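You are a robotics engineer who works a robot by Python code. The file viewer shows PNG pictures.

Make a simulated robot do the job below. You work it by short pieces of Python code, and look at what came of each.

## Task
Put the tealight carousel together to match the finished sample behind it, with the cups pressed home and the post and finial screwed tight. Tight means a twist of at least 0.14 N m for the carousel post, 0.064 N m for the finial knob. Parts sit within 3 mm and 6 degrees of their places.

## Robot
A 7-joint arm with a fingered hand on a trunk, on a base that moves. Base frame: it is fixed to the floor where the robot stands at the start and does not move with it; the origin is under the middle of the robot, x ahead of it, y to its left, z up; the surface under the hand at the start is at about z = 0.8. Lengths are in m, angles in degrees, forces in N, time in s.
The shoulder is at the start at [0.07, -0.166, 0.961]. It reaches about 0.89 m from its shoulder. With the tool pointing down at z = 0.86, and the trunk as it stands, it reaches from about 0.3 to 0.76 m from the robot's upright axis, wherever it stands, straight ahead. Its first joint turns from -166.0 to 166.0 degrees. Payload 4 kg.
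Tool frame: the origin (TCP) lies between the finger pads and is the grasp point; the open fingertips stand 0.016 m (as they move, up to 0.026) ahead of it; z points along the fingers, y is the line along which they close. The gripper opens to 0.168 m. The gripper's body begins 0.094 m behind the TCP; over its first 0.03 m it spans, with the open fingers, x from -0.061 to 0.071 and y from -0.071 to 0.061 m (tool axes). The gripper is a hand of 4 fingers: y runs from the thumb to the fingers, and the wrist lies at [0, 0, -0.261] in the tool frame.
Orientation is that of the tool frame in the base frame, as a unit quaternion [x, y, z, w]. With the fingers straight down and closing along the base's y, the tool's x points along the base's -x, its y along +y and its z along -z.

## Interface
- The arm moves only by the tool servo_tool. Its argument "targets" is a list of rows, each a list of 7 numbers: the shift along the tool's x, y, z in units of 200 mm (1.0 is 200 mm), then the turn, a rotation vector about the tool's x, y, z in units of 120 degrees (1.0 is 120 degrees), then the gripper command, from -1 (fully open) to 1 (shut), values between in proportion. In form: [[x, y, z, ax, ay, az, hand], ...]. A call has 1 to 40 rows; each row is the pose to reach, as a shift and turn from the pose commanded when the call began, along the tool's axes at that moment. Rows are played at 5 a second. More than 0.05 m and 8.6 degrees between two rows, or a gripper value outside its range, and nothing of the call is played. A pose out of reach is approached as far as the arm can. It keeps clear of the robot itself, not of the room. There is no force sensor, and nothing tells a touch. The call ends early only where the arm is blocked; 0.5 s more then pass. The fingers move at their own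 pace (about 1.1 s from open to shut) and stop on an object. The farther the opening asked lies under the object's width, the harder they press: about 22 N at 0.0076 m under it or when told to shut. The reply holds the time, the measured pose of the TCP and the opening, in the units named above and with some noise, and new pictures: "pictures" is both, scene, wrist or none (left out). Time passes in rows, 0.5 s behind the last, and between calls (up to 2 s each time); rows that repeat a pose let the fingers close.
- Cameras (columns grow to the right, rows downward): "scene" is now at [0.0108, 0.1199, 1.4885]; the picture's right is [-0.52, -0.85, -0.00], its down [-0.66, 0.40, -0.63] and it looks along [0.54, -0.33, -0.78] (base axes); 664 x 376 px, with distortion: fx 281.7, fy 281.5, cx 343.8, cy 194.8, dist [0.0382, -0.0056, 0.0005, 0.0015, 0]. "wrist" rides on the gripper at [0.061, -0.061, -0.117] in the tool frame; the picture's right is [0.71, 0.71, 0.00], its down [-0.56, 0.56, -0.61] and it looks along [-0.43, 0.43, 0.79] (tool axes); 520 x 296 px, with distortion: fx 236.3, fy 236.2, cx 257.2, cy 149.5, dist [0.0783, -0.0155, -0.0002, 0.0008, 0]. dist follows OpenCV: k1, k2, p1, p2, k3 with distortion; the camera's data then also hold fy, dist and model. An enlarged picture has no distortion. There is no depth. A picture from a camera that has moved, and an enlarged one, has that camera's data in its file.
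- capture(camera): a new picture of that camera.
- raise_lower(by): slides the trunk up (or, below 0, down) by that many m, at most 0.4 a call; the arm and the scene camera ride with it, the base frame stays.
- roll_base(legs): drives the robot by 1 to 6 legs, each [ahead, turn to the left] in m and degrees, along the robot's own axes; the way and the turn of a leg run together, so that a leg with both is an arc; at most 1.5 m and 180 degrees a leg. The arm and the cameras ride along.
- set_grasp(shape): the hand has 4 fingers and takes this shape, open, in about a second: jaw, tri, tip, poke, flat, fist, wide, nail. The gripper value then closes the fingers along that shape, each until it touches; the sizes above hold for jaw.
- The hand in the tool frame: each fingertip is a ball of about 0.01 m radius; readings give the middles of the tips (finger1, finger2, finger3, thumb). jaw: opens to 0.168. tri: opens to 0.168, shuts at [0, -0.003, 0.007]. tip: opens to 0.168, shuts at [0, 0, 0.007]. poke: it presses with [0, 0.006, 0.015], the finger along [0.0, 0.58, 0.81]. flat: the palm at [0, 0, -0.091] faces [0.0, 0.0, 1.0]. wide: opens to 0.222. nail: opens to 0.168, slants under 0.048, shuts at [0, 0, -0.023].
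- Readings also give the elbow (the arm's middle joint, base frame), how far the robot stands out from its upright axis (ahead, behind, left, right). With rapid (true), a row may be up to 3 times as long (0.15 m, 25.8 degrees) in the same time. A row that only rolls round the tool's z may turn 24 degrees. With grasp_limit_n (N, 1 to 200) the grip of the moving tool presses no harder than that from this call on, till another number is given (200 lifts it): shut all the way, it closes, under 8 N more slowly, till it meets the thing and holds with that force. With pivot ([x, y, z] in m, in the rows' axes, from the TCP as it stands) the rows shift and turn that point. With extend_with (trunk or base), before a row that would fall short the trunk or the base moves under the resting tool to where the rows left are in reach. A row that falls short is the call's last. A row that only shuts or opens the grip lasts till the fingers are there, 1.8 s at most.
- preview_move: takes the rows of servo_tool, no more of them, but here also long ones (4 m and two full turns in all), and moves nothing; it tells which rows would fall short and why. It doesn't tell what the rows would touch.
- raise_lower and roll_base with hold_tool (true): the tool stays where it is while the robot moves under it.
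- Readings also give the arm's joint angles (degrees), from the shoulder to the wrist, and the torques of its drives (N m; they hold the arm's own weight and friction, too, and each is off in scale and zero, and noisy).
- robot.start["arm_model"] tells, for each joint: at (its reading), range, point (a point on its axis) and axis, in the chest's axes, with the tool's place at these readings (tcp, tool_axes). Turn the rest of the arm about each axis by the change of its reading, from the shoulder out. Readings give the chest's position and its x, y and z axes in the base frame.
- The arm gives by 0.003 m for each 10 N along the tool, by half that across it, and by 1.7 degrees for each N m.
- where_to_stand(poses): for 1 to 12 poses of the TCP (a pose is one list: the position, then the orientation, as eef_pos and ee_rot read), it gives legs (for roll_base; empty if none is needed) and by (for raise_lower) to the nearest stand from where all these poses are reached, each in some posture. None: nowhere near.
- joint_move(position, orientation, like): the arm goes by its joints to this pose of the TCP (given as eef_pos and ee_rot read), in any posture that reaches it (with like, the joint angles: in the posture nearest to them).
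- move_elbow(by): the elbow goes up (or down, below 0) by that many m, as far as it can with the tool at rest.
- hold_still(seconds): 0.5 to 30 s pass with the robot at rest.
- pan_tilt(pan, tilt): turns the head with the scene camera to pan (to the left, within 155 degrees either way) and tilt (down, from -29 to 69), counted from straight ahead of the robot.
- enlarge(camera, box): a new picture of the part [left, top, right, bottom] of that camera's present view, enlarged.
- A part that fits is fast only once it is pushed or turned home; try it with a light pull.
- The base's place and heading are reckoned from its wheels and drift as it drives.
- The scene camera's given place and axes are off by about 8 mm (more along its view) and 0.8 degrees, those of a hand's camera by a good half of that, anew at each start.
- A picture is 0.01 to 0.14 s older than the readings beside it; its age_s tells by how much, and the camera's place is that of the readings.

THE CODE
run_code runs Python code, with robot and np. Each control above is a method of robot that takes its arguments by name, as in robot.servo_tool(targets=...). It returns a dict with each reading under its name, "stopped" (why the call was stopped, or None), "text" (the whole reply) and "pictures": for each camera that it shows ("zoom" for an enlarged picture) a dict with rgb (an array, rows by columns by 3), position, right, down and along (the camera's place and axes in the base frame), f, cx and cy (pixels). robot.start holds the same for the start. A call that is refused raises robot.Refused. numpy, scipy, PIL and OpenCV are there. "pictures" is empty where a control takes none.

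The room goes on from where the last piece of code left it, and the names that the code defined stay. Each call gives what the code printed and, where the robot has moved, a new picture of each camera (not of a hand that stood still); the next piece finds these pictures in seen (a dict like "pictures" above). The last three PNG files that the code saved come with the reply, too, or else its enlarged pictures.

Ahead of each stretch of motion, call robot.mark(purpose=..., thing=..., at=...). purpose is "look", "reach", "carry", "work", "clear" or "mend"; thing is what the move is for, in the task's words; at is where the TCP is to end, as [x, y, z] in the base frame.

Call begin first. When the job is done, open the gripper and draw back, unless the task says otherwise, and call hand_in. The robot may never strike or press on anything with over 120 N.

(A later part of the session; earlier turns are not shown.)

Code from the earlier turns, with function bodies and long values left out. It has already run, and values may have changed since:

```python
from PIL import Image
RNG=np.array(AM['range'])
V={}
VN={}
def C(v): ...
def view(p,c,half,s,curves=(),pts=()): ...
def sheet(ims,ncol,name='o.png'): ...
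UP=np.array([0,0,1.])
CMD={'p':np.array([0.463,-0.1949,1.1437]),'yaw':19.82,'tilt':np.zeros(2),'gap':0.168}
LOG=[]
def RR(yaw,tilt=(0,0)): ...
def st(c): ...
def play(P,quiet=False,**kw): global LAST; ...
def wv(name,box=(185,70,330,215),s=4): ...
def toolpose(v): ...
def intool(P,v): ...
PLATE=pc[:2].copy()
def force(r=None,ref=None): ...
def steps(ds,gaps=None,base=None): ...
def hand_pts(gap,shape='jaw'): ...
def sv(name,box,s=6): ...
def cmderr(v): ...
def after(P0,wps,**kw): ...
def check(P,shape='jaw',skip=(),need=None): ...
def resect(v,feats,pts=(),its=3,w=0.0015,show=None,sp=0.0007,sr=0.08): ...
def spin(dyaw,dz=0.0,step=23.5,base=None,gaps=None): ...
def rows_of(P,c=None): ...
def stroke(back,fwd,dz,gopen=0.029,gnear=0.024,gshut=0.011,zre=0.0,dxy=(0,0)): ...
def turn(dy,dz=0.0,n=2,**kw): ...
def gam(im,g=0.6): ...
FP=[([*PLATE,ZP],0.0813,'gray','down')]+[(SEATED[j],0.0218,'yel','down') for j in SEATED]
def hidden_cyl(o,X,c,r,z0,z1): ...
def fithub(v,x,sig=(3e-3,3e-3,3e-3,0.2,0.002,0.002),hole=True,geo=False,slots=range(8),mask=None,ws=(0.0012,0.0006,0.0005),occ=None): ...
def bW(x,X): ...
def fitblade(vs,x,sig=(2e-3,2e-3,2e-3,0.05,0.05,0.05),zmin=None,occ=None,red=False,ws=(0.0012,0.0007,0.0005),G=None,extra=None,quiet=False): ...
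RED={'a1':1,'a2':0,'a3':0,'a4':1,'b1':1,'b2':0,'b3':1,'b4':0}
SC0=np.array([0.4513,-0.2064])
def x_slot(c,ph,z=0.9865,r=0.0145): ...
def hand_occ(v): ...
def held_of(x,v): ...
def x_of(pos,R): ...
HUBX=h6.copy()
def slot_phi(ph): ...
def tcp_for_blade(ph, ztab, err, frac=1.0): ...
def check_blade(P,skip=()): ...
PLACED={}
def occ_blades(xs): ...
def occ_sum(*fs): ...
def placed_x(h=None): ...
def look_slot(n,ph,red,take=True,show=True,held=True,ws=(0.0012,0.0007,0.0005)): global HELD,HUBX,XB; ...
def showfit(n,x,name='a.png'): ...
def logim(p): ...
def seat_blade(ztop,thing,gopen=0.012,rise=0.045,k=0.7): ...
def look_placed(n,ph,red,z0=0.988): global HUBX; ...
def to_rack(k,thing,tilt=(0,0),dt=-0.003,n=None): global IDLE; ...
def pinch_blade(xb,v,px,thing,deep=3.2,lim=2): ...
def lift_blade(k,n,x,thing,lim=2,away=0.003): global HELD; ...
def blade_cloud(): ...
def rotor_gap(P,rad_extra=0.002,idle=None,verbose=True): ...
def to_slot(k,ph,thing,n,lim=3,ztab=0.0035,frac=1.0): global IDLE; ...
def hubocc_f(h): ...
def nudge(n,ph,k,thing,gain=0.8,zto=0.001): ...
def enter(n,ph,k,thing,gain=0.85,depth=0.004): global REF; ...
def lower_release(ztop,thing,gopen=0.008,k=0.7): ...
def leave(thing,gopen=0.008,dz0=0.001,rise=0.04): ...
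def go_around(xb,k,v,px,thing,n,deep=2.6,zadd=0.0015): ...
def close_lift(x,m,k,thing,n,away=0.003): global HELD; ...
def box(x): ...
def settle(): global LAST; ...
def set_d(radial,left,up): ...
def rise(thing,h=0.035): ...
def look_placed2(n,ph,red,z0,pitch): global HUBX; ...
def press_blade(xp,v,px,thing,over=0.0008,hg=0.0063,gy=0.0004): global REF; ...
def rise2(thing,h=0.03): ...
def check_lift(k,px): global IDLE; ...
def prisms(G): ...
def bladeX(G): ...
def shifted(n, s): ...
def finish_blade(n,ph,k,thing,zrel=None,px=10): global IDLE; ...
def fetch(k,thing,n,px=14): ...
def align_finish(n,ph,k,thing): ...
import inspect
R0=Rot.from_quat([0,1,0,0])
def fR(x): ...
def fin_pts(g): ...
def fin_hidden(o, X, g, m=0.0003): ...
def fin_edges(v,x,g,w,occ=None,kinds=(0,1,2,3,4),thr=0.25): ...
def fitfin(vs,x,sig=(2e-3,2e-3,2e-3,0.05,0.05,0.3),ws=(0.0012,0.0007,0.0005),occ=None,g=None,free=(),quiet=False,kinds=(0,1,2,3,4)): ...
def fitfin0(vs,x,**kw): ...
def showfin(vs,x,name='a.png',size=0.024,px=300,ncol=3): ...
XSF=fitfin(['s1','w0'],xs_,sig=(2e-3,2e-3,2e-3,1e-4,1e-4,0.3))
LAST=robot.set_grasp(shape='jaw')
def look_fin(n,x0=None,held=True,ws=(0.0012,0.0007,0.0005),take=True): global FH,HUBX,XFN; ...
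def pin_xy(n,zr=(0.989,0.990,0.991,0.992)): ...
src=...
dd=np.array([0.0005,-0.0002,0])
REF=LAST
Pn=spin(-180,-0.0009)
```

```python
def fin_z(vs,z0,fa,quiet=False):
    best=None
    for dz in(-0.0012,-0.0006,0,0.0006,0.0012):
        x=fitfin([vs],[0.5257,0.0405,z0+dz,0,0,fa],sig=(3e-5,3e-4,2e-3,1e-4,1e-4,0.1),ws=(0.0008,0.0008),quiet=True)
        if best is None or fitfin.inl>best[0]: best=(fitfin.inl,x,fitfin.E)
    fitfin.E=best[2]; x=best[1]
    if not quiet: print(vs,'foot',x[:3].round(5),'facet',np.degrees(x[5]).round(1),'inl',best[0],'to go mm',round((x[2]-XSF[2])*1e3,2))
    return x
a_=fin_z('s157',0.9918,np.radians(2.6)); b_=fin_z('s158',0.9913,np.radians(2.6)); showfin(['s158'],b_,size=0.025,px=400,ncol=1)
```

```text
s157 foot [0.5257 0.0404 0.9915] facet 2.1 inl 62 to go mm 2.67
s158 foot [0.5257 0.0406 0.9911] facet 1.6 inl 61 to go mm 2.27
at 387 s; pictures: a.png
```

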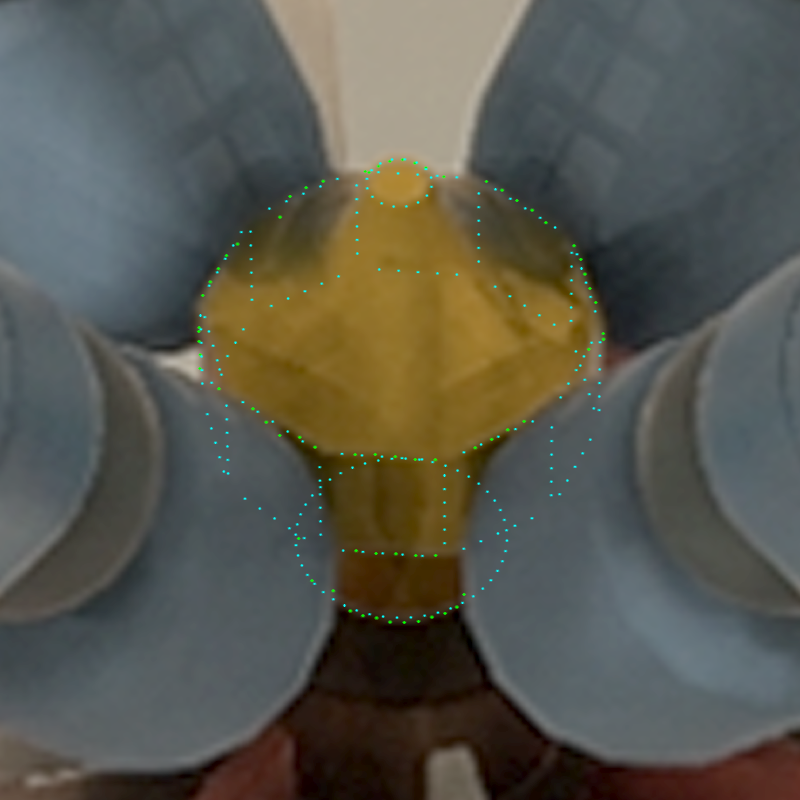

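```python
P1=spin(-90,-0.0002)
keep=dict(CMD); s=P1[-1]; CMD.update(p=s[:3].copy(),yaw=s[3])
P2=stroke(324,324,-0.0008,gopen=0.036,gnear=0.031,gshut=0.012); CMD.update(keep)
Pa=np.vstack([P1,P2]); print(len(Pa)); Pq=Pa.copy(); Pq[:,6]=np.maximum(Pq[:,6],0.025); check(Pq,skip=('post','myrotor'),need=0.005)
Qb=np.vstack([bW(x,blade_cloud()) for x in placed_x()])
def jaw_gap(P):
    b=9
    for s in P:
        H=hand_pts(max(s[6],0.024)); W=RR(s[3],s[4:6]).apply(H[:,:3])+s[:3]; b=min(b,(np.linalg.norm(W[:,None]-Qb[None],axis=2).min(1)-H[:,3]).min())
    return round(float(b),4)
print('to blades',jaw_gap(Pa))
pv=robot.preview_move(targets=rows_of(Pa[:40])); print(pv['text'][:80]); assert 'every row is in reach' in pv['text']
robot.mark(purpose='work',thing='finial knob (screw on)',at=[float(v) for v in Pa[-1][:3]])
r=play(Pa); print('reach' in r['text'])
def look_turn(n,z0,fa):
    vw,vs='w%d'%n,'s%d'%n; wv(vw,(205,95,305,175),5); sv(vs,(305,150,385,255)); VN[vs]=VN['s75'].copy(); resect(vs,FP,w=0.001,its=2,sp=0.001,sr=0.03)
    x=fin_z(vs,z0,fa); Es=fitfin.E
    t,R=toolpose(vw); VN[vw]=np.array([*(x[:3]-(t+R.apply(FH0))),0,0,0]); y=fitfin0([vw],x,sig=(1e-3,1e-3,1e-3,0.01,0.01,0.2),ws=(0.0012,0.0007,0.0005))
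    print('facet in tool',round((np.degrees(y[5])-CMD['yaw'])%36,1),'body in tool',(intool(y[:3]+UP*0.0165,vw)*1e3).round(2)); fitfin.E=fitfin.E+Es
    showfin([vw],y,'a.png',size=0.025,px=400,ncol=1); showfin([vs],x,'b.png',size=0.025,px=400,ncol=1); return x,y
FH0=np.array([0,0.0003,0.022])
xa,ya=look_turn(159,0.9901,np.radians(1.6-414))
```

```text
37
rows 37 {'myhub': (0.0203, 36)}
to blades 0.0082
every row is in reach
fingertips at the last pose, as now bent (base frame): [[0
t 396.0 rows 37 cmd [0.5263 0.0418 1.0126] -236.0 err mm [-0.1 -1.2  0.1] deg [-0.25  0.21 -0.21] gap 0.0318 stopped None
  q [15.3, 6.0, -19.4, 133.5, 0.6, 66.3, 144.2] tau [-0.9, -0.65, -3.39, -10.73, -0.63, -0.46, 0.02] chest z 1.099
  tips [[0.0202, -0.0008, 0.0049], [0.0005, 0.0202, 0.0052], [-0.0204, -0.0006, 0.0041], [-0.0005, -0.0206, 0.0035]]
False
resect s159 [ 0.1  -0.22 -0.3 ] [-0.01  0.    0.01] inl 97 of 144 [35, 28, 24, 29, 28]
s159 foot [0.5257 0.0408 0.9903] facet -405.2 inl 22 to go mm 1.39
finial foot [0.5263 0.0411 0.9907] tilt [-0.08 -0.37] facet -9.0 n [51] inl 47 med 0.53 sd [0.12 0.08 0.19 0.18 0.1 ] {}
facet in tool 11.0 body in tool [ 0.03 -0.23  5.06]
at 396 s; pictures: scene, wrist, a.png, b.png
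```

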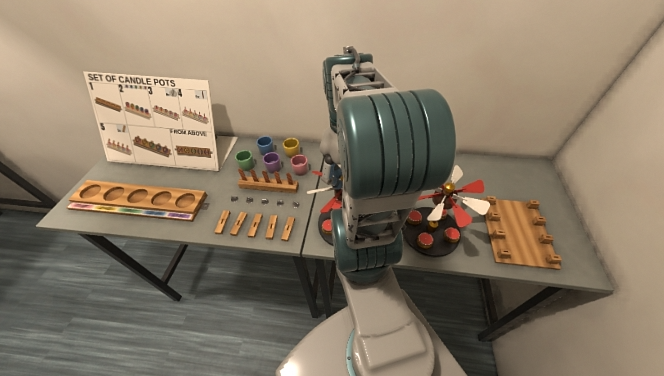

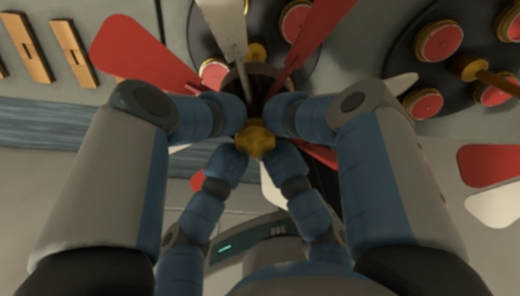

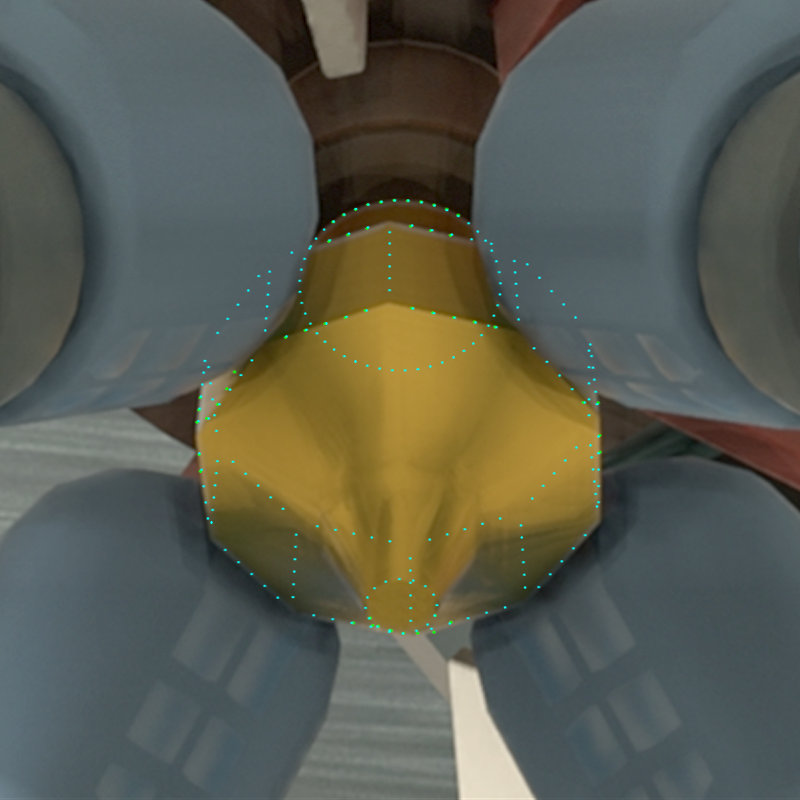

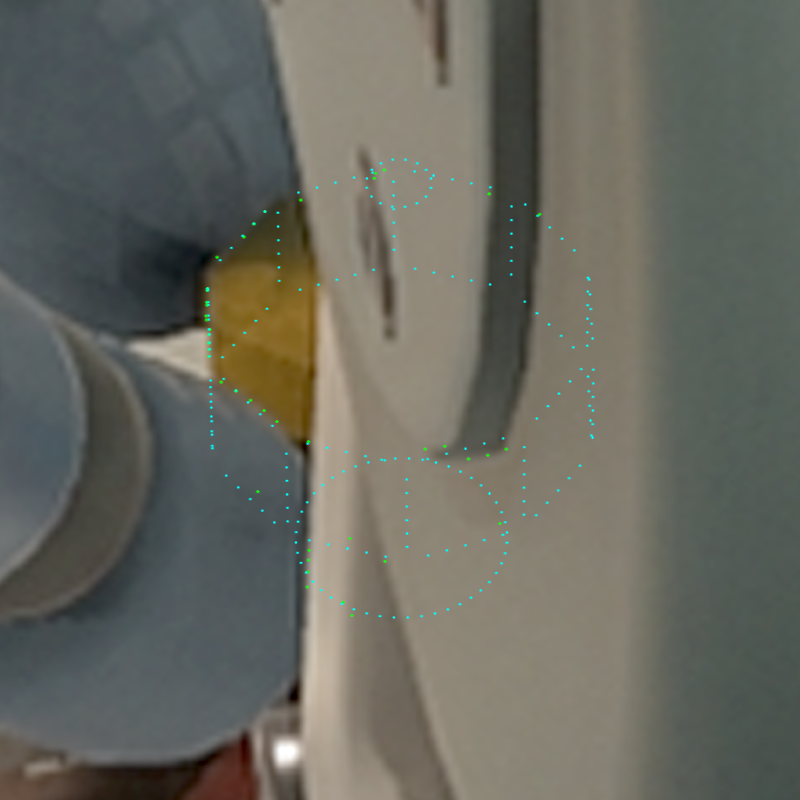

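```python
for s,r in LOG:
    if np.linalg.norm(s[:2]-PLATE)<0.004 and s[2]>0.93: print(r['time'],s[:3].round(4),round(s[3]),s[4:6].round(2),round(s[6],3),r['finger_gap'],r['joint torques'],r['joint angles'][6])
wv('w160',(150,0,520,200),3); VN.pop('w160',None)
print('est err',(cmderr('w160')*1e3).round(2))
h=fithub('w160',HUBX,sig=(2e-3,2e-3,2e-3,1e-4,0.01,0.01),hole=False,ws=(0.002,0.0012,0.0006,0.0005),occ=occ_sum(occ_blades(placed_x()),hand_occ('w160')))
Image.fromarray(gam(C('w160')['rgb'],0.7)).save('a.png')
```

```text
146.8 [0.5265 0.0412 0.973 ] 27 [0.2 0.1] 0.011 0.0232 [0.12, 0.16, -9.27, -9.6, -0.09, -0.04, 0.02] -90.5
148.3 [0.527  0.0409 0.964 ] 27 [0.2 0.1] 0.011 0.0226 [-0.1, 0.11, -9.47, -9.81, 0.08, 0.1, 0.02] -90.7
149.1 [0.5272 0.0412 0.9595] 27 [0.2 0.1] 0.011 0.0226 [-0.07, 0.18, -7.87, -7.71, 0.11, -0.11, 0.03] -90.7
151.9 [0.5272 0.0412 0.959 ] -225 [0.2 0.1] 0.011 0.0227 [0.39, -0.32, -7.89, -7.98, 0.11, -0.31, 0.06] 161.5
159.7 [0.5272 0.0412 0.9581] -225 [0.2 0.1] 0.011 0.0266 [-0.27, 0.38, -8.56, -9.32, 0.14, -0.28, 0.09] 161.4
167.0 [0.5274 0.0414 0.9572] -225 [0.2 0.1] 0.011 0.0246 [-0.18, -0.46, -9.18, -10.3, -0.15, -0.8, 0.07] 161.7
174.8 [0.5274 0.0414 0.9563] -225 [0.2 0.1] 0.011 0.025 [-0.77, -0.02, -8.56, -10.5, -0.34, -0.76, 0.08] 161.3
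180.9 [0.5268 0.0409 0.9561] -41 [0.2 0.1] 0.011 0.0264 [0.24, 1.16, -7.75, -8.39, 0.55, 0.53, 0.08] -22.7
181.6 [0.5268 0.0409 0.956 ] -81 [0.2 0.1] 0.011 0.0259 [0.48, 1.15, -7.73, -7.8, 0.42, 0.34, 0.06] 16.9
182.5 [0.5268 0.0409 0.9559] -121 [0.2 0.1] 0.011 0.0257 [-0.26, 0.92, -7.9, -9.4, 0.06, 0.3, 0.09] 56.5
183.2 [0.5268 0.0409 0.9559] -141 [0.2 0.1] 0.011 0.0252 [-0.53, -0.23, -7.55, -8.99, -0.33, 0.03, 0.04] 76.3
184.0 [0.5268 0.0409 0.9559] -141 [0.2 0.1] 0.002 0.0264 [-0.56, -0.54, -8.18, -10.19, -0.48, 0.11, 0.0] 76.0
184.6 [0.5268 0.0409 0.9559] -161 [0.2 0.1] 0.002 0.0264 [-0.87, -0.78, -8.57, -9.59, -1.02, -0.33, 0.25] 96.3
185.3 [0.5268 0.0409 0.9559] -167 [0.2 0.1] 0.002 0.0264 [-0.99, -1.23, -8.27, -9.45, -1.03, -0.03, 0.26] 102.3
186.1 [0.5268 0.0409 0.9559] -175 [0.2 0.1] 0.002 0.0264 [-0.6, -0.64, -8.43, -9.03, -0.6, 0.28, 0.27] 110.0
187.8 [0.5268 0.0409 1.0259] -175 [0.2 0.1] 0.04 0.0399 [-0.11, 0.44, -6.53, -9.79, 0.09, 0.04, -0.02] 110.1
197.6 [0.526  0.0412 1.0234] -145 [-0.2 -0.1] 0.05 0.0567 [0.25, 0.78, -6.63, -9.97, -0.13, 0.02, 0.04] 79.8
198.7 [0.5254 0.0422 1.0154] -145 [-0.2 -0.1] 0.05 0.0567 [0.32, -0.28, -7.08, -9.23, -0.1, 0.01, 0.03] 80.3
200.7 [0.5257 0.0418 0.9735] -145 [-0.2 -0.1] 0.05 0.0568 [-0.7, -0.43, -6.56, -9.02, -0.45, -0.2, 0.06] 80.5
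202.8 [0.5257 0.0418 1.0355] -145 [-0.2 -0.1] 0.09 0.0894 [0.2, 0.55, -6.25, -9.76, 0.02, -0.06, -0.02] 80.0
381.1 [0.527  0.0413 1.0264] 34 [0.05 0.15] 0.012 0.0252 [-0.08, 0.55, -4.85, -10.12, -0.09, 0.01, 0.02] -103.0
381.8 [0.5256 0.0411 1.0222] 34 [0.05 0.15] 0.012 0.0252 [0.2, 0.1, -5.44, -9.39, -0.06, -0.03, 0.02] -103.0
382.7 [0.5258 0.042  1.019 ] 34 [0.05 0.15] 0.012 0.0253 [-0.09, -0.14, -4.64, -9.37, 0.02, -0.04, 0.05] -102.7
383.6 [0.5263 0.0418 1.017 ] 34 [0.05 0.15] 0.012 0.0253 [-0.12, 0.22, -4.79, -9.16, 0.01, -0.06, -0.01] -102.8
384.6 [0.5263 0.0418 1.0145] 34 [0.05 0.15] 0.012 0.0254 [-0.18, -0.05, -5.52, -9.84, 0.04, 0.03, 0.01] -102.8
386.9 [0.5263 0.0418 1.0136] -146 [0.05 0.15] 0.012 0.0256 [-0.09, -0.44, -3.6, -9.88, 0.1, -0.12, -0.04] 64.0
396.0 [0.5263 0.0418 1.0126] -236 [0.05 0.15] 0.012 0.0318 [-0.9, -0.65, -3.39, -10.73, -0.63, -0.46, 0.02] 144.2
est err [-0.05 -0.67  0.51]
hub [0.5259 0.0413 0.9761] ang 2.6 tilt [0.   0.03] inl 18 of 19 slotpts 0 rms mm 0.015
at 396 s; pictures: a.png
```

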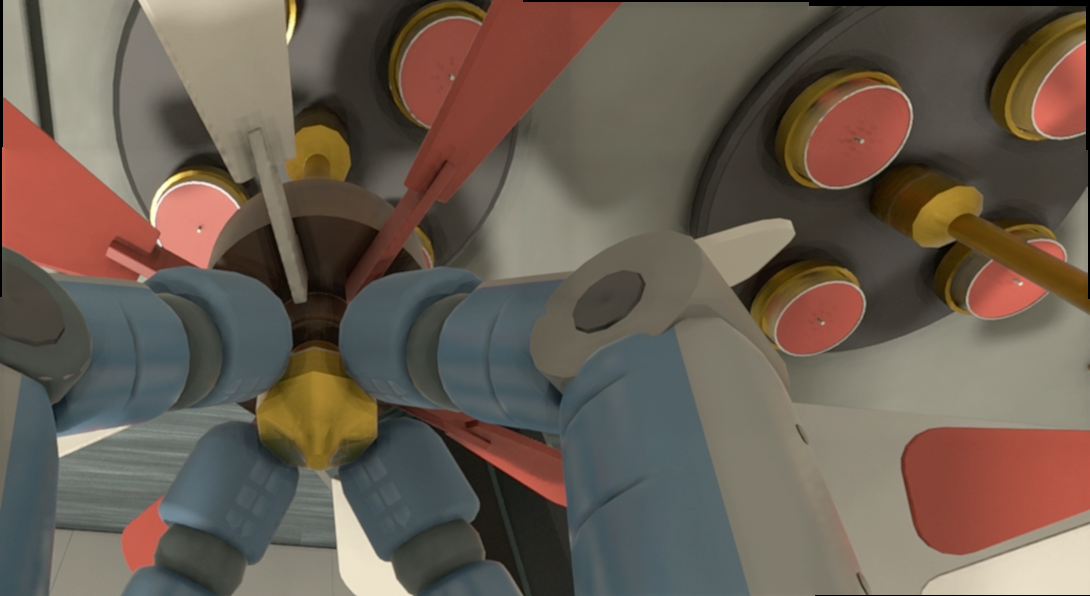

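```python
Pa=stroke(324,234,-0.0006,gopen=0.036,gnear=0.031,gshut=0.012,zre=-0.0002,dxy=(0.0,0.0))
print(len(Pa),'to blades',jaw_gap(Pa))
robot.mark(purpose='work',thing='finial knob (screw on)',at=[float(v) for v in Pa[-1][:3]])
r=play(Pa); print('reach' in r['text'])
xa,ya=look_turn(161,0.9895,np.radians(-9-234))
```

```text
28 to blades 0.0074
t 403.1 rows 28 cmd [0.5263 0.0418 1.0118] -146.0 err mm [-0.5 -1.9 -0.6] deg [ 0.02 -0.37 -0.03] gap 0.0191 stopped None
  q [30.6, -19.9, -18.9, 133.2, -0.1, 65.5, 65.3] tau [-0.08, -0.46, -3.51, -9.86, 0.08, -0.19, -0.03] chest z 1.0986
  tips [[0.0206, 0.0003, 0.0076], [-0.0003, 0.0199, 0.0065], [-0.0193, -0.0004, 0.0056], [0.0005, -0.0187, 0.0073]]
False
resect s161 [ 0.23 -0.11 -0.65] [-0.01  0.    0.01] inl 159 of 181 [53, 36, 22, 23, 47]
s161 foot [0.5257 0.0406 0.9897] facet -241.8 inl 64 to go mm 0.78
finial foot [0.5262 0.0413 0.9914] tilt [ 0.33 -0.05] facet 45.2 n [46] inl 42 med 0.29 sd [0.1  0.11 0.17 0.12 0.26] {}
facet in tool 11.2 body in tool [0.82 0.01 3.72]
at 403 s; pictures: scene, wrist, a.png, b.png
```

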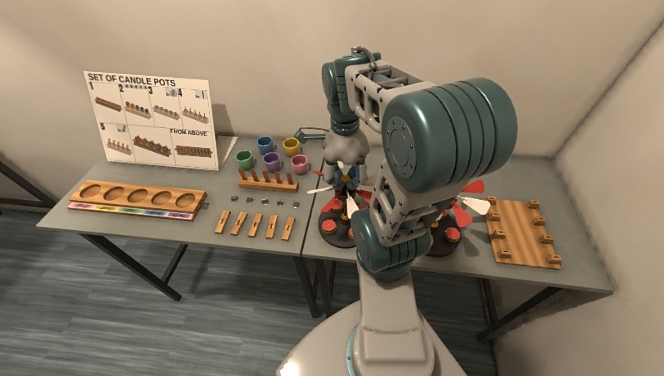

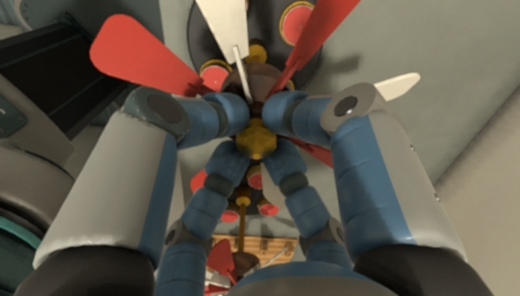

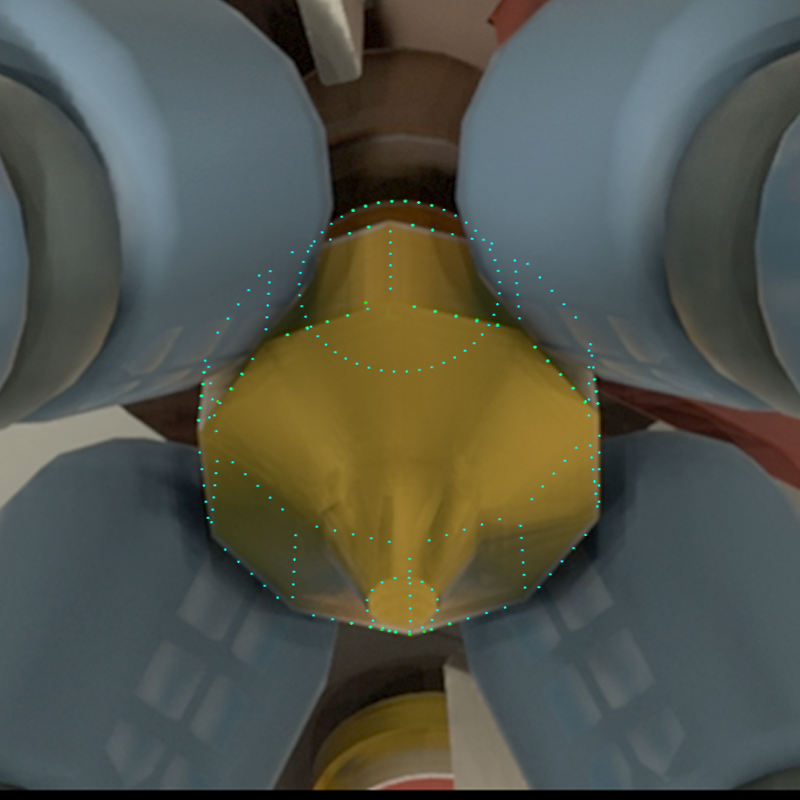

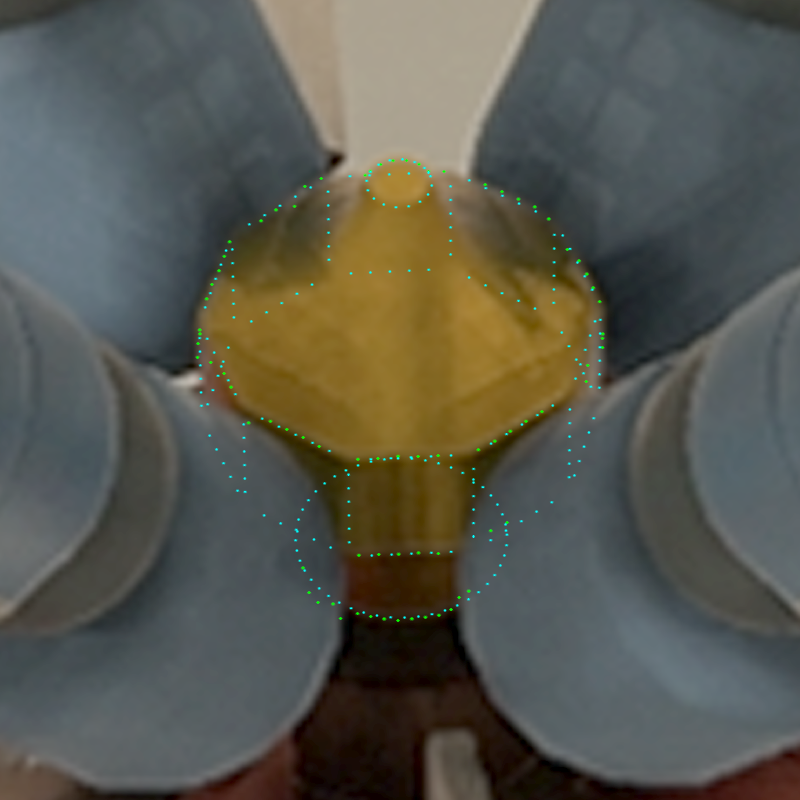

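```python
P1=spin(-90,-0.0001)
keep=dict(CMD); s=P1[-1]; CMD.update(p=s[:3].copy(),yaw=s[3])
P2=stroke(324,144,-0.0003,gopen=0.036,gnear=0.031,gshut=0.012,zre=0.0004); CMD.update(keep)
Pa=np.vstack([P1,P2]); print(len(Pa),'to blades',jaw_gap(Pa))
robot.mark(purpose='work',thing='finial knob (screw on)',at=[float(v) for v in Pa[-1][:3]])
r=play(Pa); print('reach' in r['text'])
xa,ya=look_turn(162,0.9892,np.radians(-241.8-234))
rr=robot.capture(camera='wrist'); print([k for k in rr.keys()])
```

```text
30 to blades 0.0073
t 410.9 rows 30 cmd [0.5263 0.0418 1.0118] -56.0 err mm [ 0.  -1.6 -1.3] deg [-0.25 -0.04 -0.05] gap 0.0325 stopped None
  q [42.9, -40.1, -14.2, 129.4, 0.4, 65.0, -17.3] tau [0.46, -0.37, -3.83, -9.42, -0.1, 0.34, 0.0] chest z 1.0992
  tips [[0.02, -0.0003, 0.0053], [0.0, 0.0198, 0.004], [-0.0199, -0.0009, 0.0039], [-0.0001, -0.0211, 0.0051]]
False
resect s162 [ 0.34 -0.12 -0.93] [-0. -0.  0.] inl 210 of 240 [69, 35, 33, 55, 48]
s162 foot [0.5257 0.0406 0.9886] facet -475.8 inl 70 to go mm -0.25
finial foot [0.5246 0.0401 0.9894] tilt [-0.12  0.48] facet 29.6 n [59] inl 54 med 0.29 sd [0.1  0.06 0.16 0.16 0.09] {}
facet in tool 13.6 body in tool [ 0.17 -0.93  4.74]
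['stopped', 'text', 'taken', 'pictures']
at 411 s; pictures: scene, wrist, a.png, b.png
```

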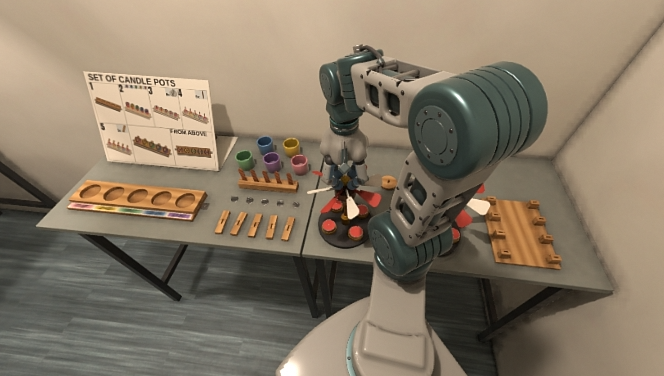

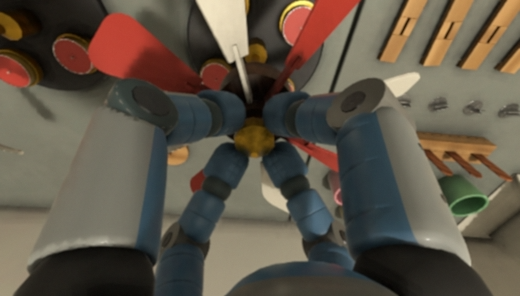

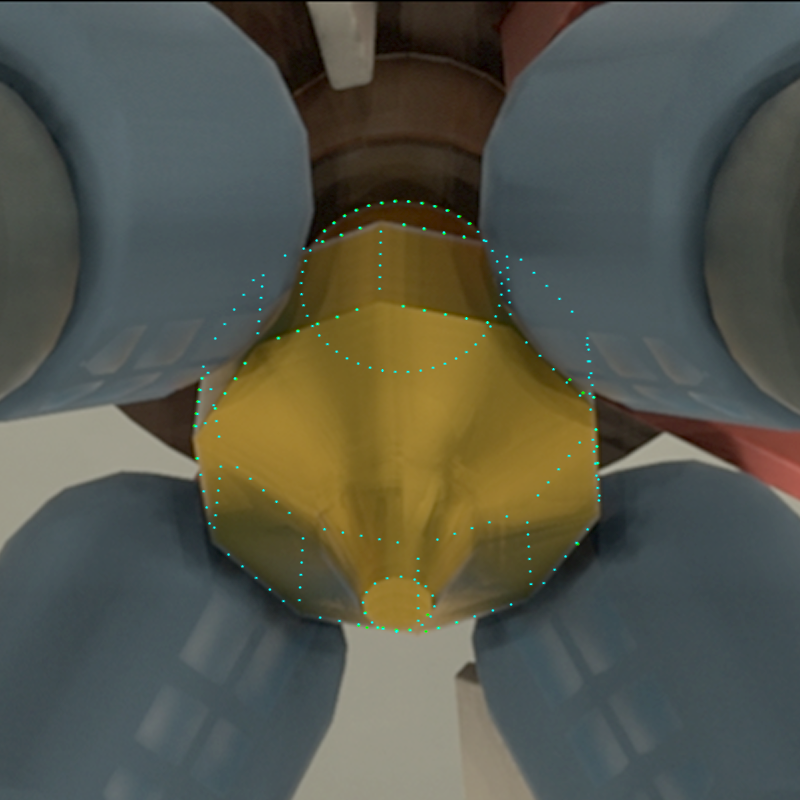

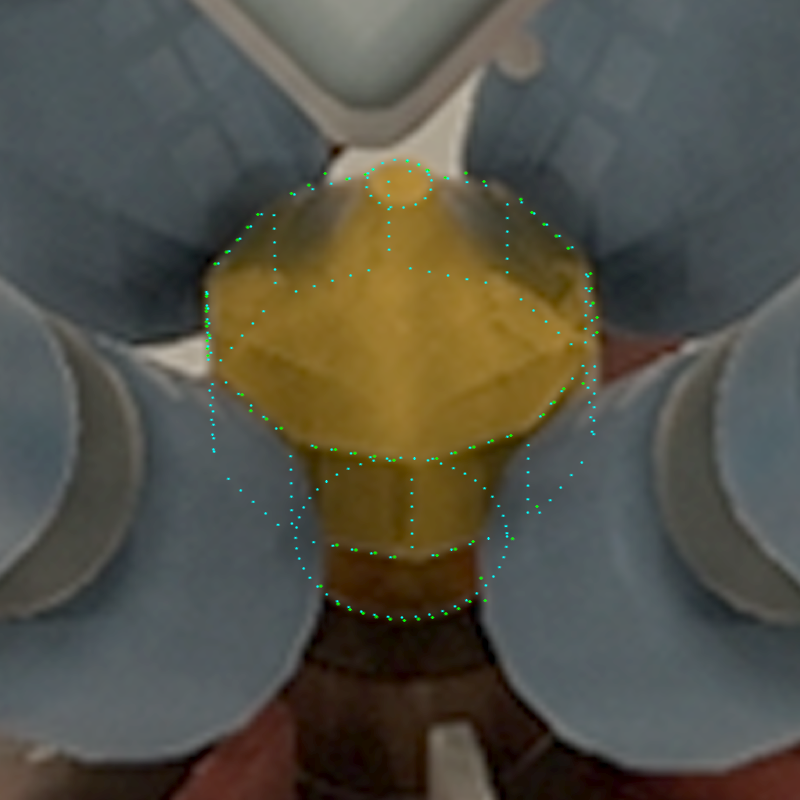

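```python
def facet_now(n):
    global ya
    vw='w%d'%n; wv(vw,(205,95,305,175),5); t,R=toolpose(vw); VN[vw]=np.array([*(np.array([0.5257,0.0405,0.9886])-(t+R.apply(FH0))),0,0,0])
    ya=fitfin0([vw],[0.5257,0.0405,0.9886,0,0,0],sig=(1e-3,1e-3,1e-3,0.01,0.01,0.2),ws=(0.0012,0.0007,0.0005))
    yawm=np.degrees((R*R0.inv()).as_euler('zyx')[0]); f=(np.degrees(ya[5])-yawm)%36
    print('  yaw',round(CMD['yaw'],1),'facet in tool',round(f,1),'facet in room',round(np.degrees(ya[5])%36,1),'tau7',LAST['joint torques'][6],'tau',LAST['joint torques'],'tips',LAST['fingertips']); return f
f0=facet_now(163)
robot.mark(purpose='work',thing='finial knob (tighten)',at=[float(v) for v in CMD['p']])
turn(24,-0.00005,n=3,grasp_limit_n=9); f1=facet_now(164); showfin(['w164'],ya,size=0.025,px=400,ncol=1)
```

```text
finial foot [0.5246 0.04   0.9893] tilt [-0.17  0.48] facet 29.6 n [57] inl 52 med 0.28 sd [0.1  0.07 0.16 0.17 0.09] {}
  yaw -56.0 facet in tool 13.5 facet in room 29.6 tau7 0.0 tau [0.46, -0.37, -3.83, -9.42, -0.1, 0.34, 0.0] tips [[0.02, -0.0003, 0.0053], [0.0, 0.0198, 0.004], [-0.0199, -0.0009, 0.0039], [-0.0001, -0.0211, 0.0051]]
finial foot [0.5244 0.0401 0.9893] tilt [0.04 0.31] facet 17.1 n [55] inl 51 med 0.35 sd [0.09 0.08 0.16 0.17 0.14] {}
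  yaw -80.0 facet in tool 25.1 facet in room 17.1 tau7 0.06 tau [0.16, 0.12, -3.69, -7.63, -0.4, 0.53, 0.06] tips [[0.0203, -0.0002, 0.0036], [-0.0002, 0.0194, 0.0047], [-0.0198, 0.0006, 0.005], [-0.0001, -0.0211, 0.0051]]
at 412 s; pictures: scene, wrist, a.png
```

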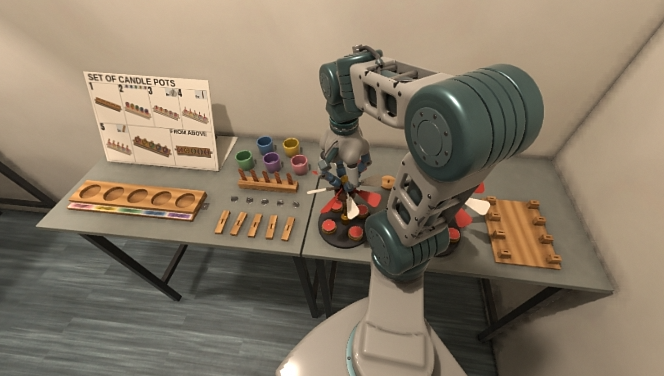

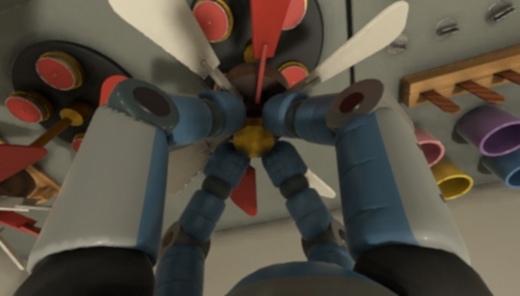

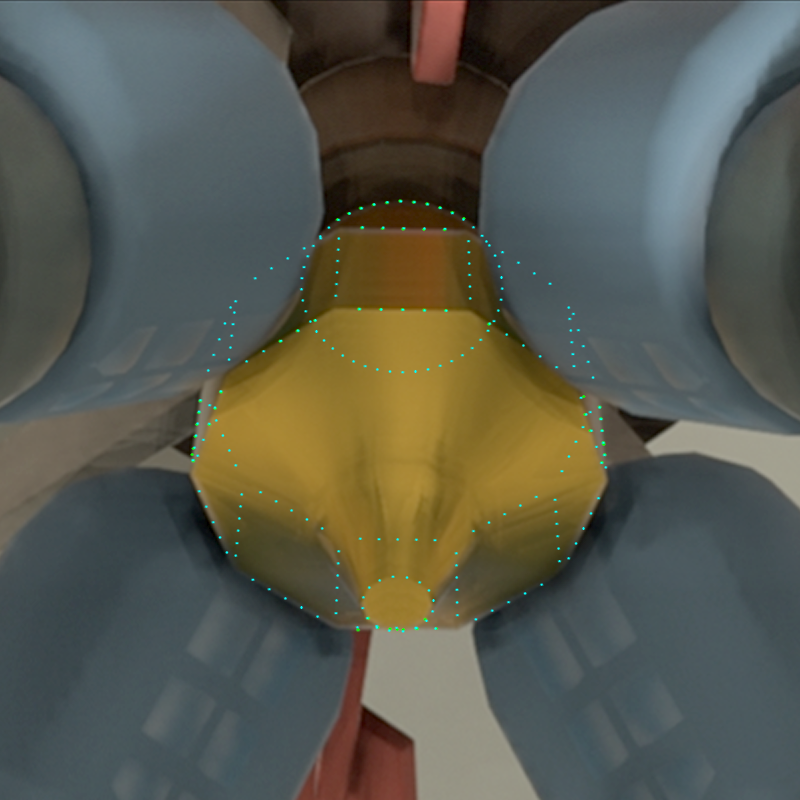

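```python
s=st(CMD); Pt=np.tile(s,(5,1)); Pt[:,3]-=[0,0,4,8,12]
play(Pt,quiet=True,grasp_limit_n=15); f2=facet_now(165); showfin(['w165'],ya,size=0.025,px=400,ncol=1)
```

```text
finial foot [0.5248 0.0403 0.9889] tilt [0.38 0.  ] facet 7.7 n [44] inl 25 med 1.35 sd [0.15 0.14 0.26 0.24 0.31] {}
  yaw -92.0 facet in tool 27.5 facet in room 7.7 tau7 0.12 tau [-0.05, 0.0, -4.48, -10.2, 0.07, 0.15, 0.12] tips [[0.0193, 0.0, 0.0036], [0.0003, 0.0184, 0.0035], [-0.0198, 0.0006, 0.005], [0.0006, -0.0201, 0.0036]]
at 414 s; pictures: scene, wrist, a.png
```

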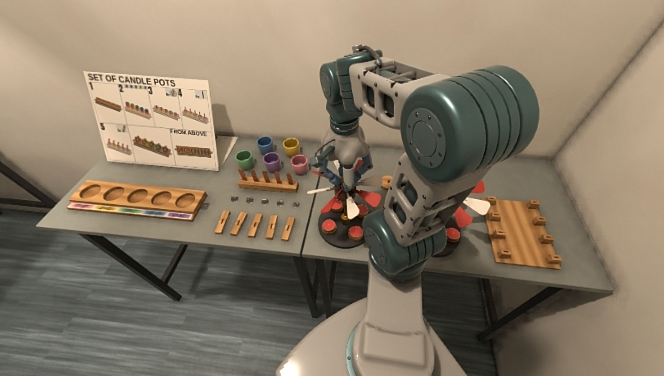

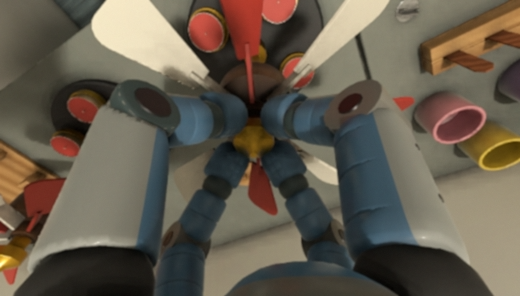

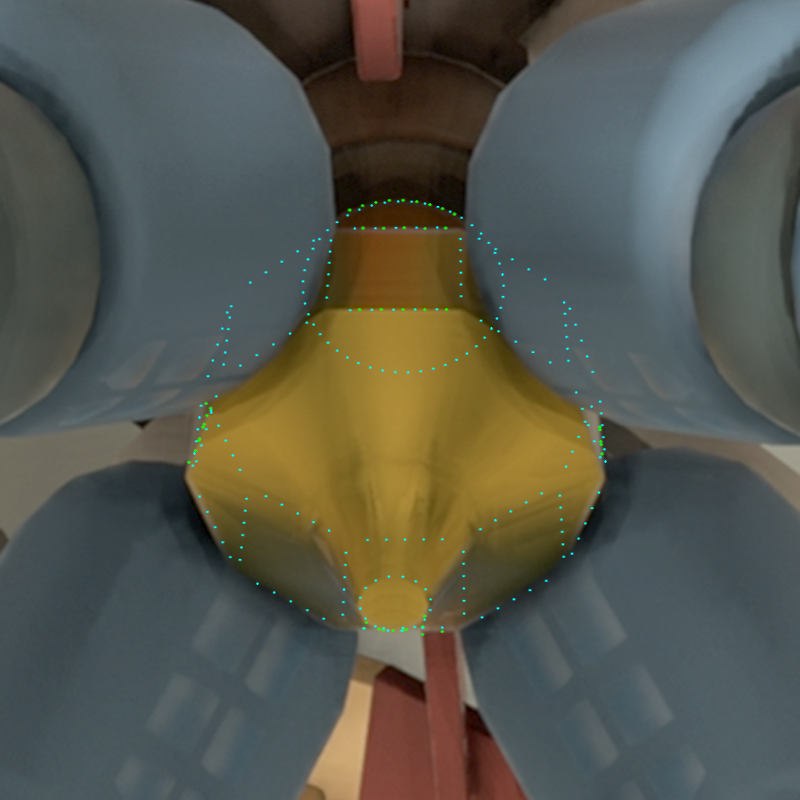

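```python
ts=[LAST['joint torques'][6]]
for i in range(3):
    settle(); ts.append(LAST['joint torques'][6])
print(ts,np.mean(ts))
free=[r['joint torques'][6] for s,r in LOG if r['time']<384 and not(np.linalg.norm(s[:2]-PLATE)<0.004 and s[2]>0.93 and r['time']<187)]
print(len(free),np.mean(free),np.std(free))
f3=facet_now(166)
```

```text
[0.12, 0.11, 0.13, 0.13] 0.1225
143 0.013426573426573428 0.03271202800760727
finial foot [0.5247 0.0403 0.9889] tilt [0.43 0.02] facet 7.4 n [43] inl 26 med 0.97 sd [0.14 0.15 0.26 0.24 0.3 ] {}
  yaw -92.0 facet in tool 27.1 facet in room 7.4 tau7 0.13 tau [-0.15, 0.21, -5.31, -11.58, 0.11, -0.06, 0.13] tips [[0.0193, 0.0, 0.0036], [0.0003, 0.0184, 0.0035], [-0.0198, 0.0006, 0.005], [0.0006, -0.0201, 0.0036]]
at 415 s; pictures: scene, wrist, 2231_zoom.png, 2232_zoom.png
```

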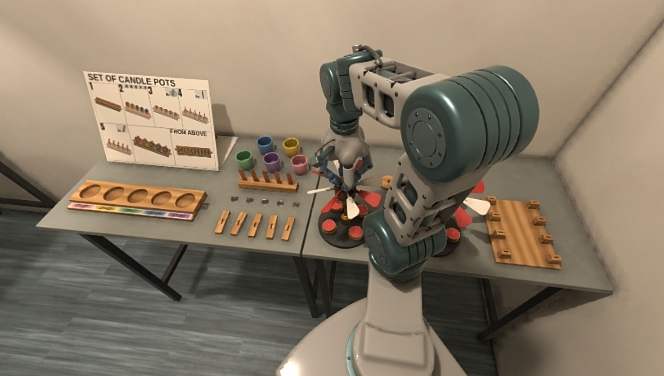

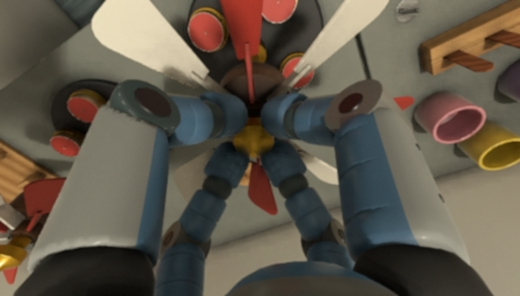

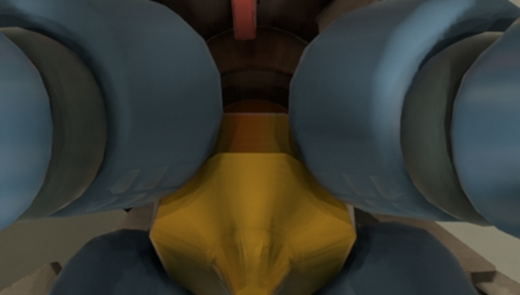

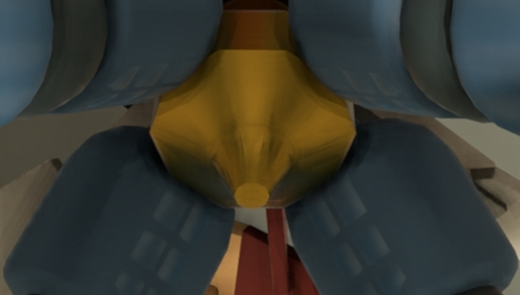

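```python
P0=steps([0],[0.040])
park=np.array([0.545,-0.085,1.135])
Pa=after(P0,[dict(d=[0,0,0.05],gap=0.06,v=0.025,blend=0.025),dict(p=park,gap=0.168)],v=0.04)
check(Pa,skip=('post','myrotor'),need=0.005); print('to blades',jaw_gap(Pa)); print(Pa.round(3))
pv=robot.preview_move(targets=rows_of(Pa)); print(pv['text'][:60]); assert 'every row is in reach' in pv['text']
robot.mark(purpose='clear',thing='finial knob',at=[float(v) for v in park])
r=play(Pa); print('reach' in r['text'])
sv('s167',(295,145,400,255)); VN['s167']=VN['s75'].copy(); resect('s167',FP,w=0.001,its=2,sp=0.001,sr=0.03)
xe=fin_z('s167',0.9886,np.radians(7.4))
Image.fromarray(gam(C('s167')['rgb'],0.75)).save('a.png'); showfin(['s167'],xe,'b.png',size=0.03,px=400,ncol=1)
```

```text
rows 9 {'myhub': (0.0194, 0)}
to blades 0.0075
[[  0.526   0.042   1.012 -92.      0.05    0.15    0.04 ]
 [  0.526   0.042   1.022 -92.      0.05    0.15    0.044]
 [  0.526   0.042   1.039 -92.      0.05    0.15    0.051]
 [  0.528   0.033   1.063 -92.      0.05    0.15    0.066]
 [  0.532   0.006   1.082 -92.      0.05    0.15    0.09 ]
 [  0.536  -0.024   1.1   -92.      0.05    0.15    0.116]
 [  0.54   -0.054   1.117 -92.      0.05    0.15    0.141]
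 [  0.543  -0.075   1.129 -92.      0.05    0.15    0.159]
 [  0.545  -0.085   1.135 -92.      0.05    0.15    0.168]]
every row is in reach
fingertips at the last pose, as now be
t 418.9 rows 9 cmd [ 0.545 -0.085  1.135] -92.0 err mm [-0.1 -1.4  0.6] deg [-0.13 -0.07  0.06] gap 0.1677 stopped None
  q [52.8, -26.9, -11.7, 102.1, 2.2, 89.7, -6.3] tau [0.18, -0.23, -4.86, -9.38, 0.07, 0.07, 0.02] chest z 1.0991
  tips [[0.0947, -0.0003, 0.0059], [-0.0005, 0.0929, 0.0065], [-0.0941, 0.0, 0.0063], [0.0, -0.0946, 0.007]]
False
resect s167 [ 0.46 -0.31 -0.91] [-0.01  0.01  0.  ] inl 227 of 252 [80, 37, 30, 56, 49]
s167 foot [0.5257 0.0405 0.9885] facet 6.7 inl 97 to go mm -0.41
at 419 s; pictures: scene, wrist, a.png, b.png
```

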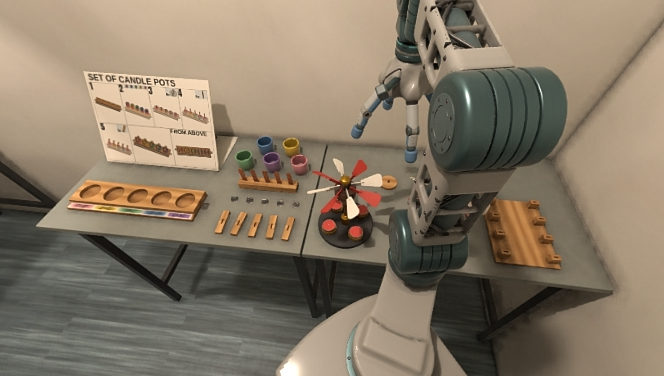

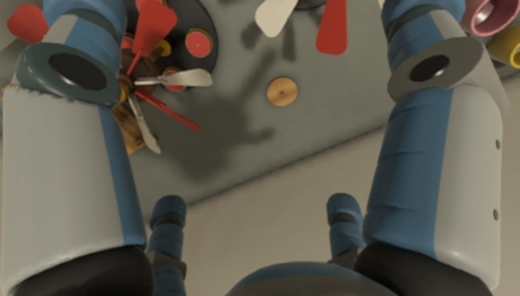

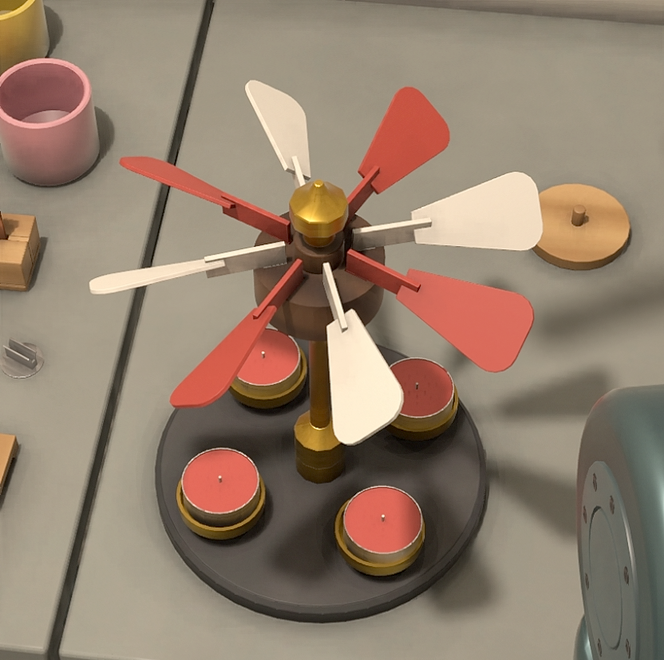

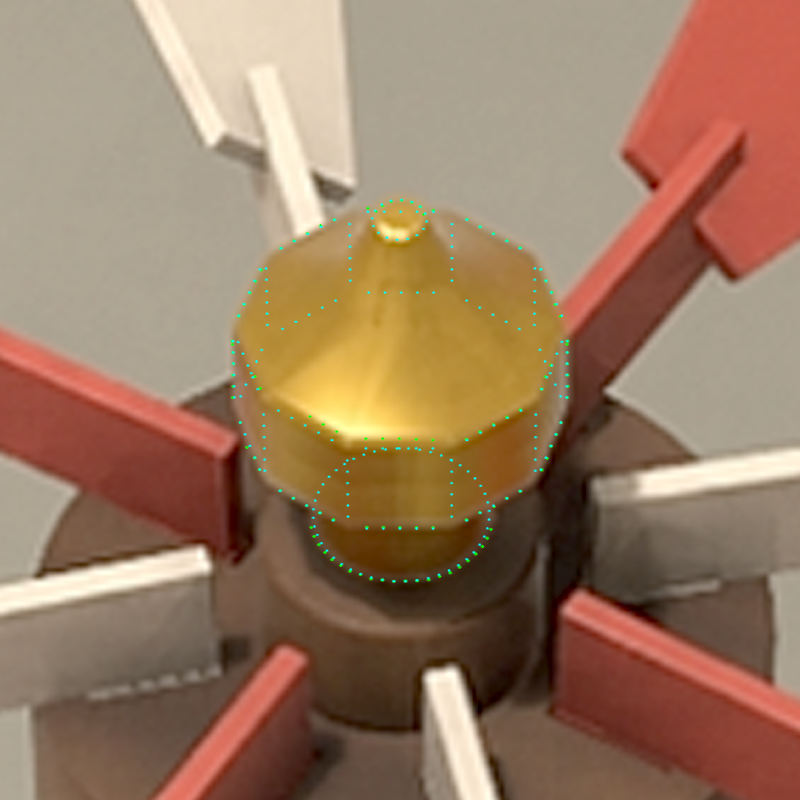

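```python
hs=fithub('s167',[*HUBX[:3],np.radians(2.6),0,0],sig=(2e-3,2e-3,1e-5,0.05,0.004,0.004),hole=False,ws=(0.0015,0.0008),occ=occ_sum(occ_blades(placed_x()),lambda o,X:hidden_cyl(o,X,xe[:3],0.0135,xe[2],xe[2]+0.033)))
allx=placed_x(); keys=list(PLACED)
for i,(k,x) in enumerate(zip(keys,allx)):
    red=RED[PLACED[k][0]]
    oc=occ_sum(occ_blades([y for j,y in enumerate(allx) if j!=i]),lambda o,X:(X[:,2]<hs[2]+0.0008)&(np.linalg.norm(X[:,:2]-hs[:2],axis=1)<0.029)|hidden_cyl(o,X,hs[:3],0.0115,hs[2],hs[2]+0.0122)|hidden_cyl(o,X,xe[:3],0.0135,xe[2],xe[2]+0.033))
    ph_=np.radians(slot_phi(k)); x0=x_slot(hs[:2],ph_,hs[2]+0.0123,0.015); x0[4]=np.radians(2)
    y=fitblade(['s167'],x0,red=red,occ=oc,sig=(3e-4,3e-4,2e-3,0.03,0.03,0.03),ws=(0.0015,0.001,0.0008),quiet=True)
    print(k,'red' if red else 'white','stem top over hub mm',((y[2]-hs[2])*1e3).round(1),'r',(np.linalg.norm(y[:2]-hs[:2])*1e3).round(1),'yaw off',((np.degrees(y[3]-ph_)+180)%360-180).round(1),'pitch,roll',np.degrees(y[4:]).round(1),'n',len(fitblade.E[0]['uv']))
A_=gam(view('s167',[*PLATE,0.915],(300,320),1.45),0.75); B_=gam(view('s1',[*SC0[:2],0.915],(300*C('s1')['f']/C('s167')['f'],320*C('s1')['f']/C('s167')['f']),1.45*C('s167')['f']/C('s1')['f']),0.75)
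sheet([A_,B_],2,'a.png')
now=robot.capture(camera='scene')['pictures']['scene']; st0=robot.start['pictures']['scene']
print(np.round(now['position'],3),np.round(now['along'],2),np.round(st0['position'],3),np.round(st0['along'],2))
sv('s168',(30,60,330,260),4); Image.fromarray(gam(C('s168')['rgb'],0.8)).save('b.png')
print([(k,V[k]['rgb'].shape) for k in('s0','s1','s2') if k in V])
```

```text
hub [0.5257 0.0405 0.9754] ang 3.62 tilt [-0.    0.16] inl 27 of 27 slotpts 1 rms mm 0.035
-131.5 red stem top over hub mm 12.1 r 14.9 yaw off -1.1 pitch,roll [ 1.2 -0.4] n 79
-221.5 red stem top over hub mm 12.2 r 15.0 yaw off -0.7 pitch,roll [1.4 0.2] n 66
3.5 white stem top over hub mm 12.5 r 15.0 yaw off -0.8 pitch,roll [1.8 0.1] n 47
93.5 white stem top over hub mm 12.1 r 15.1 yaw off -1.1 pitch,roll [2.1 0.1] n 76
-41.5 red stem top over hub mm 12.5 r 15.0 yaw off -0.5 pitch,roll [2.  0.2] n 64
-86.5 white stem top over hub mm 11.6 r 15.4 yaw off -0.5 pitch,roll [1.9 0.6] n 77
-176.5 white stem top over hub mm 11.5 r 14.9 yaw off -1.0 pitch,roll [0.8 0.2] n 71
48.5 red stem top over hub mm 12.0 r 14.9 yaw off -0.8 pitch,roll [ 1.8 -0.2] n 74
[0.053 0.132 1.546] [ 0.62 -0.13 -0.78] [0.011 0.12  1.488] [ 0.54 -0.33 -0.78]
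[('s0', (872, 1673, 3)), ('s1', (793, 1165, 3)), ('s2', (903, 1240, 3))]
at 419 s; pictures: a.png, b.png
```

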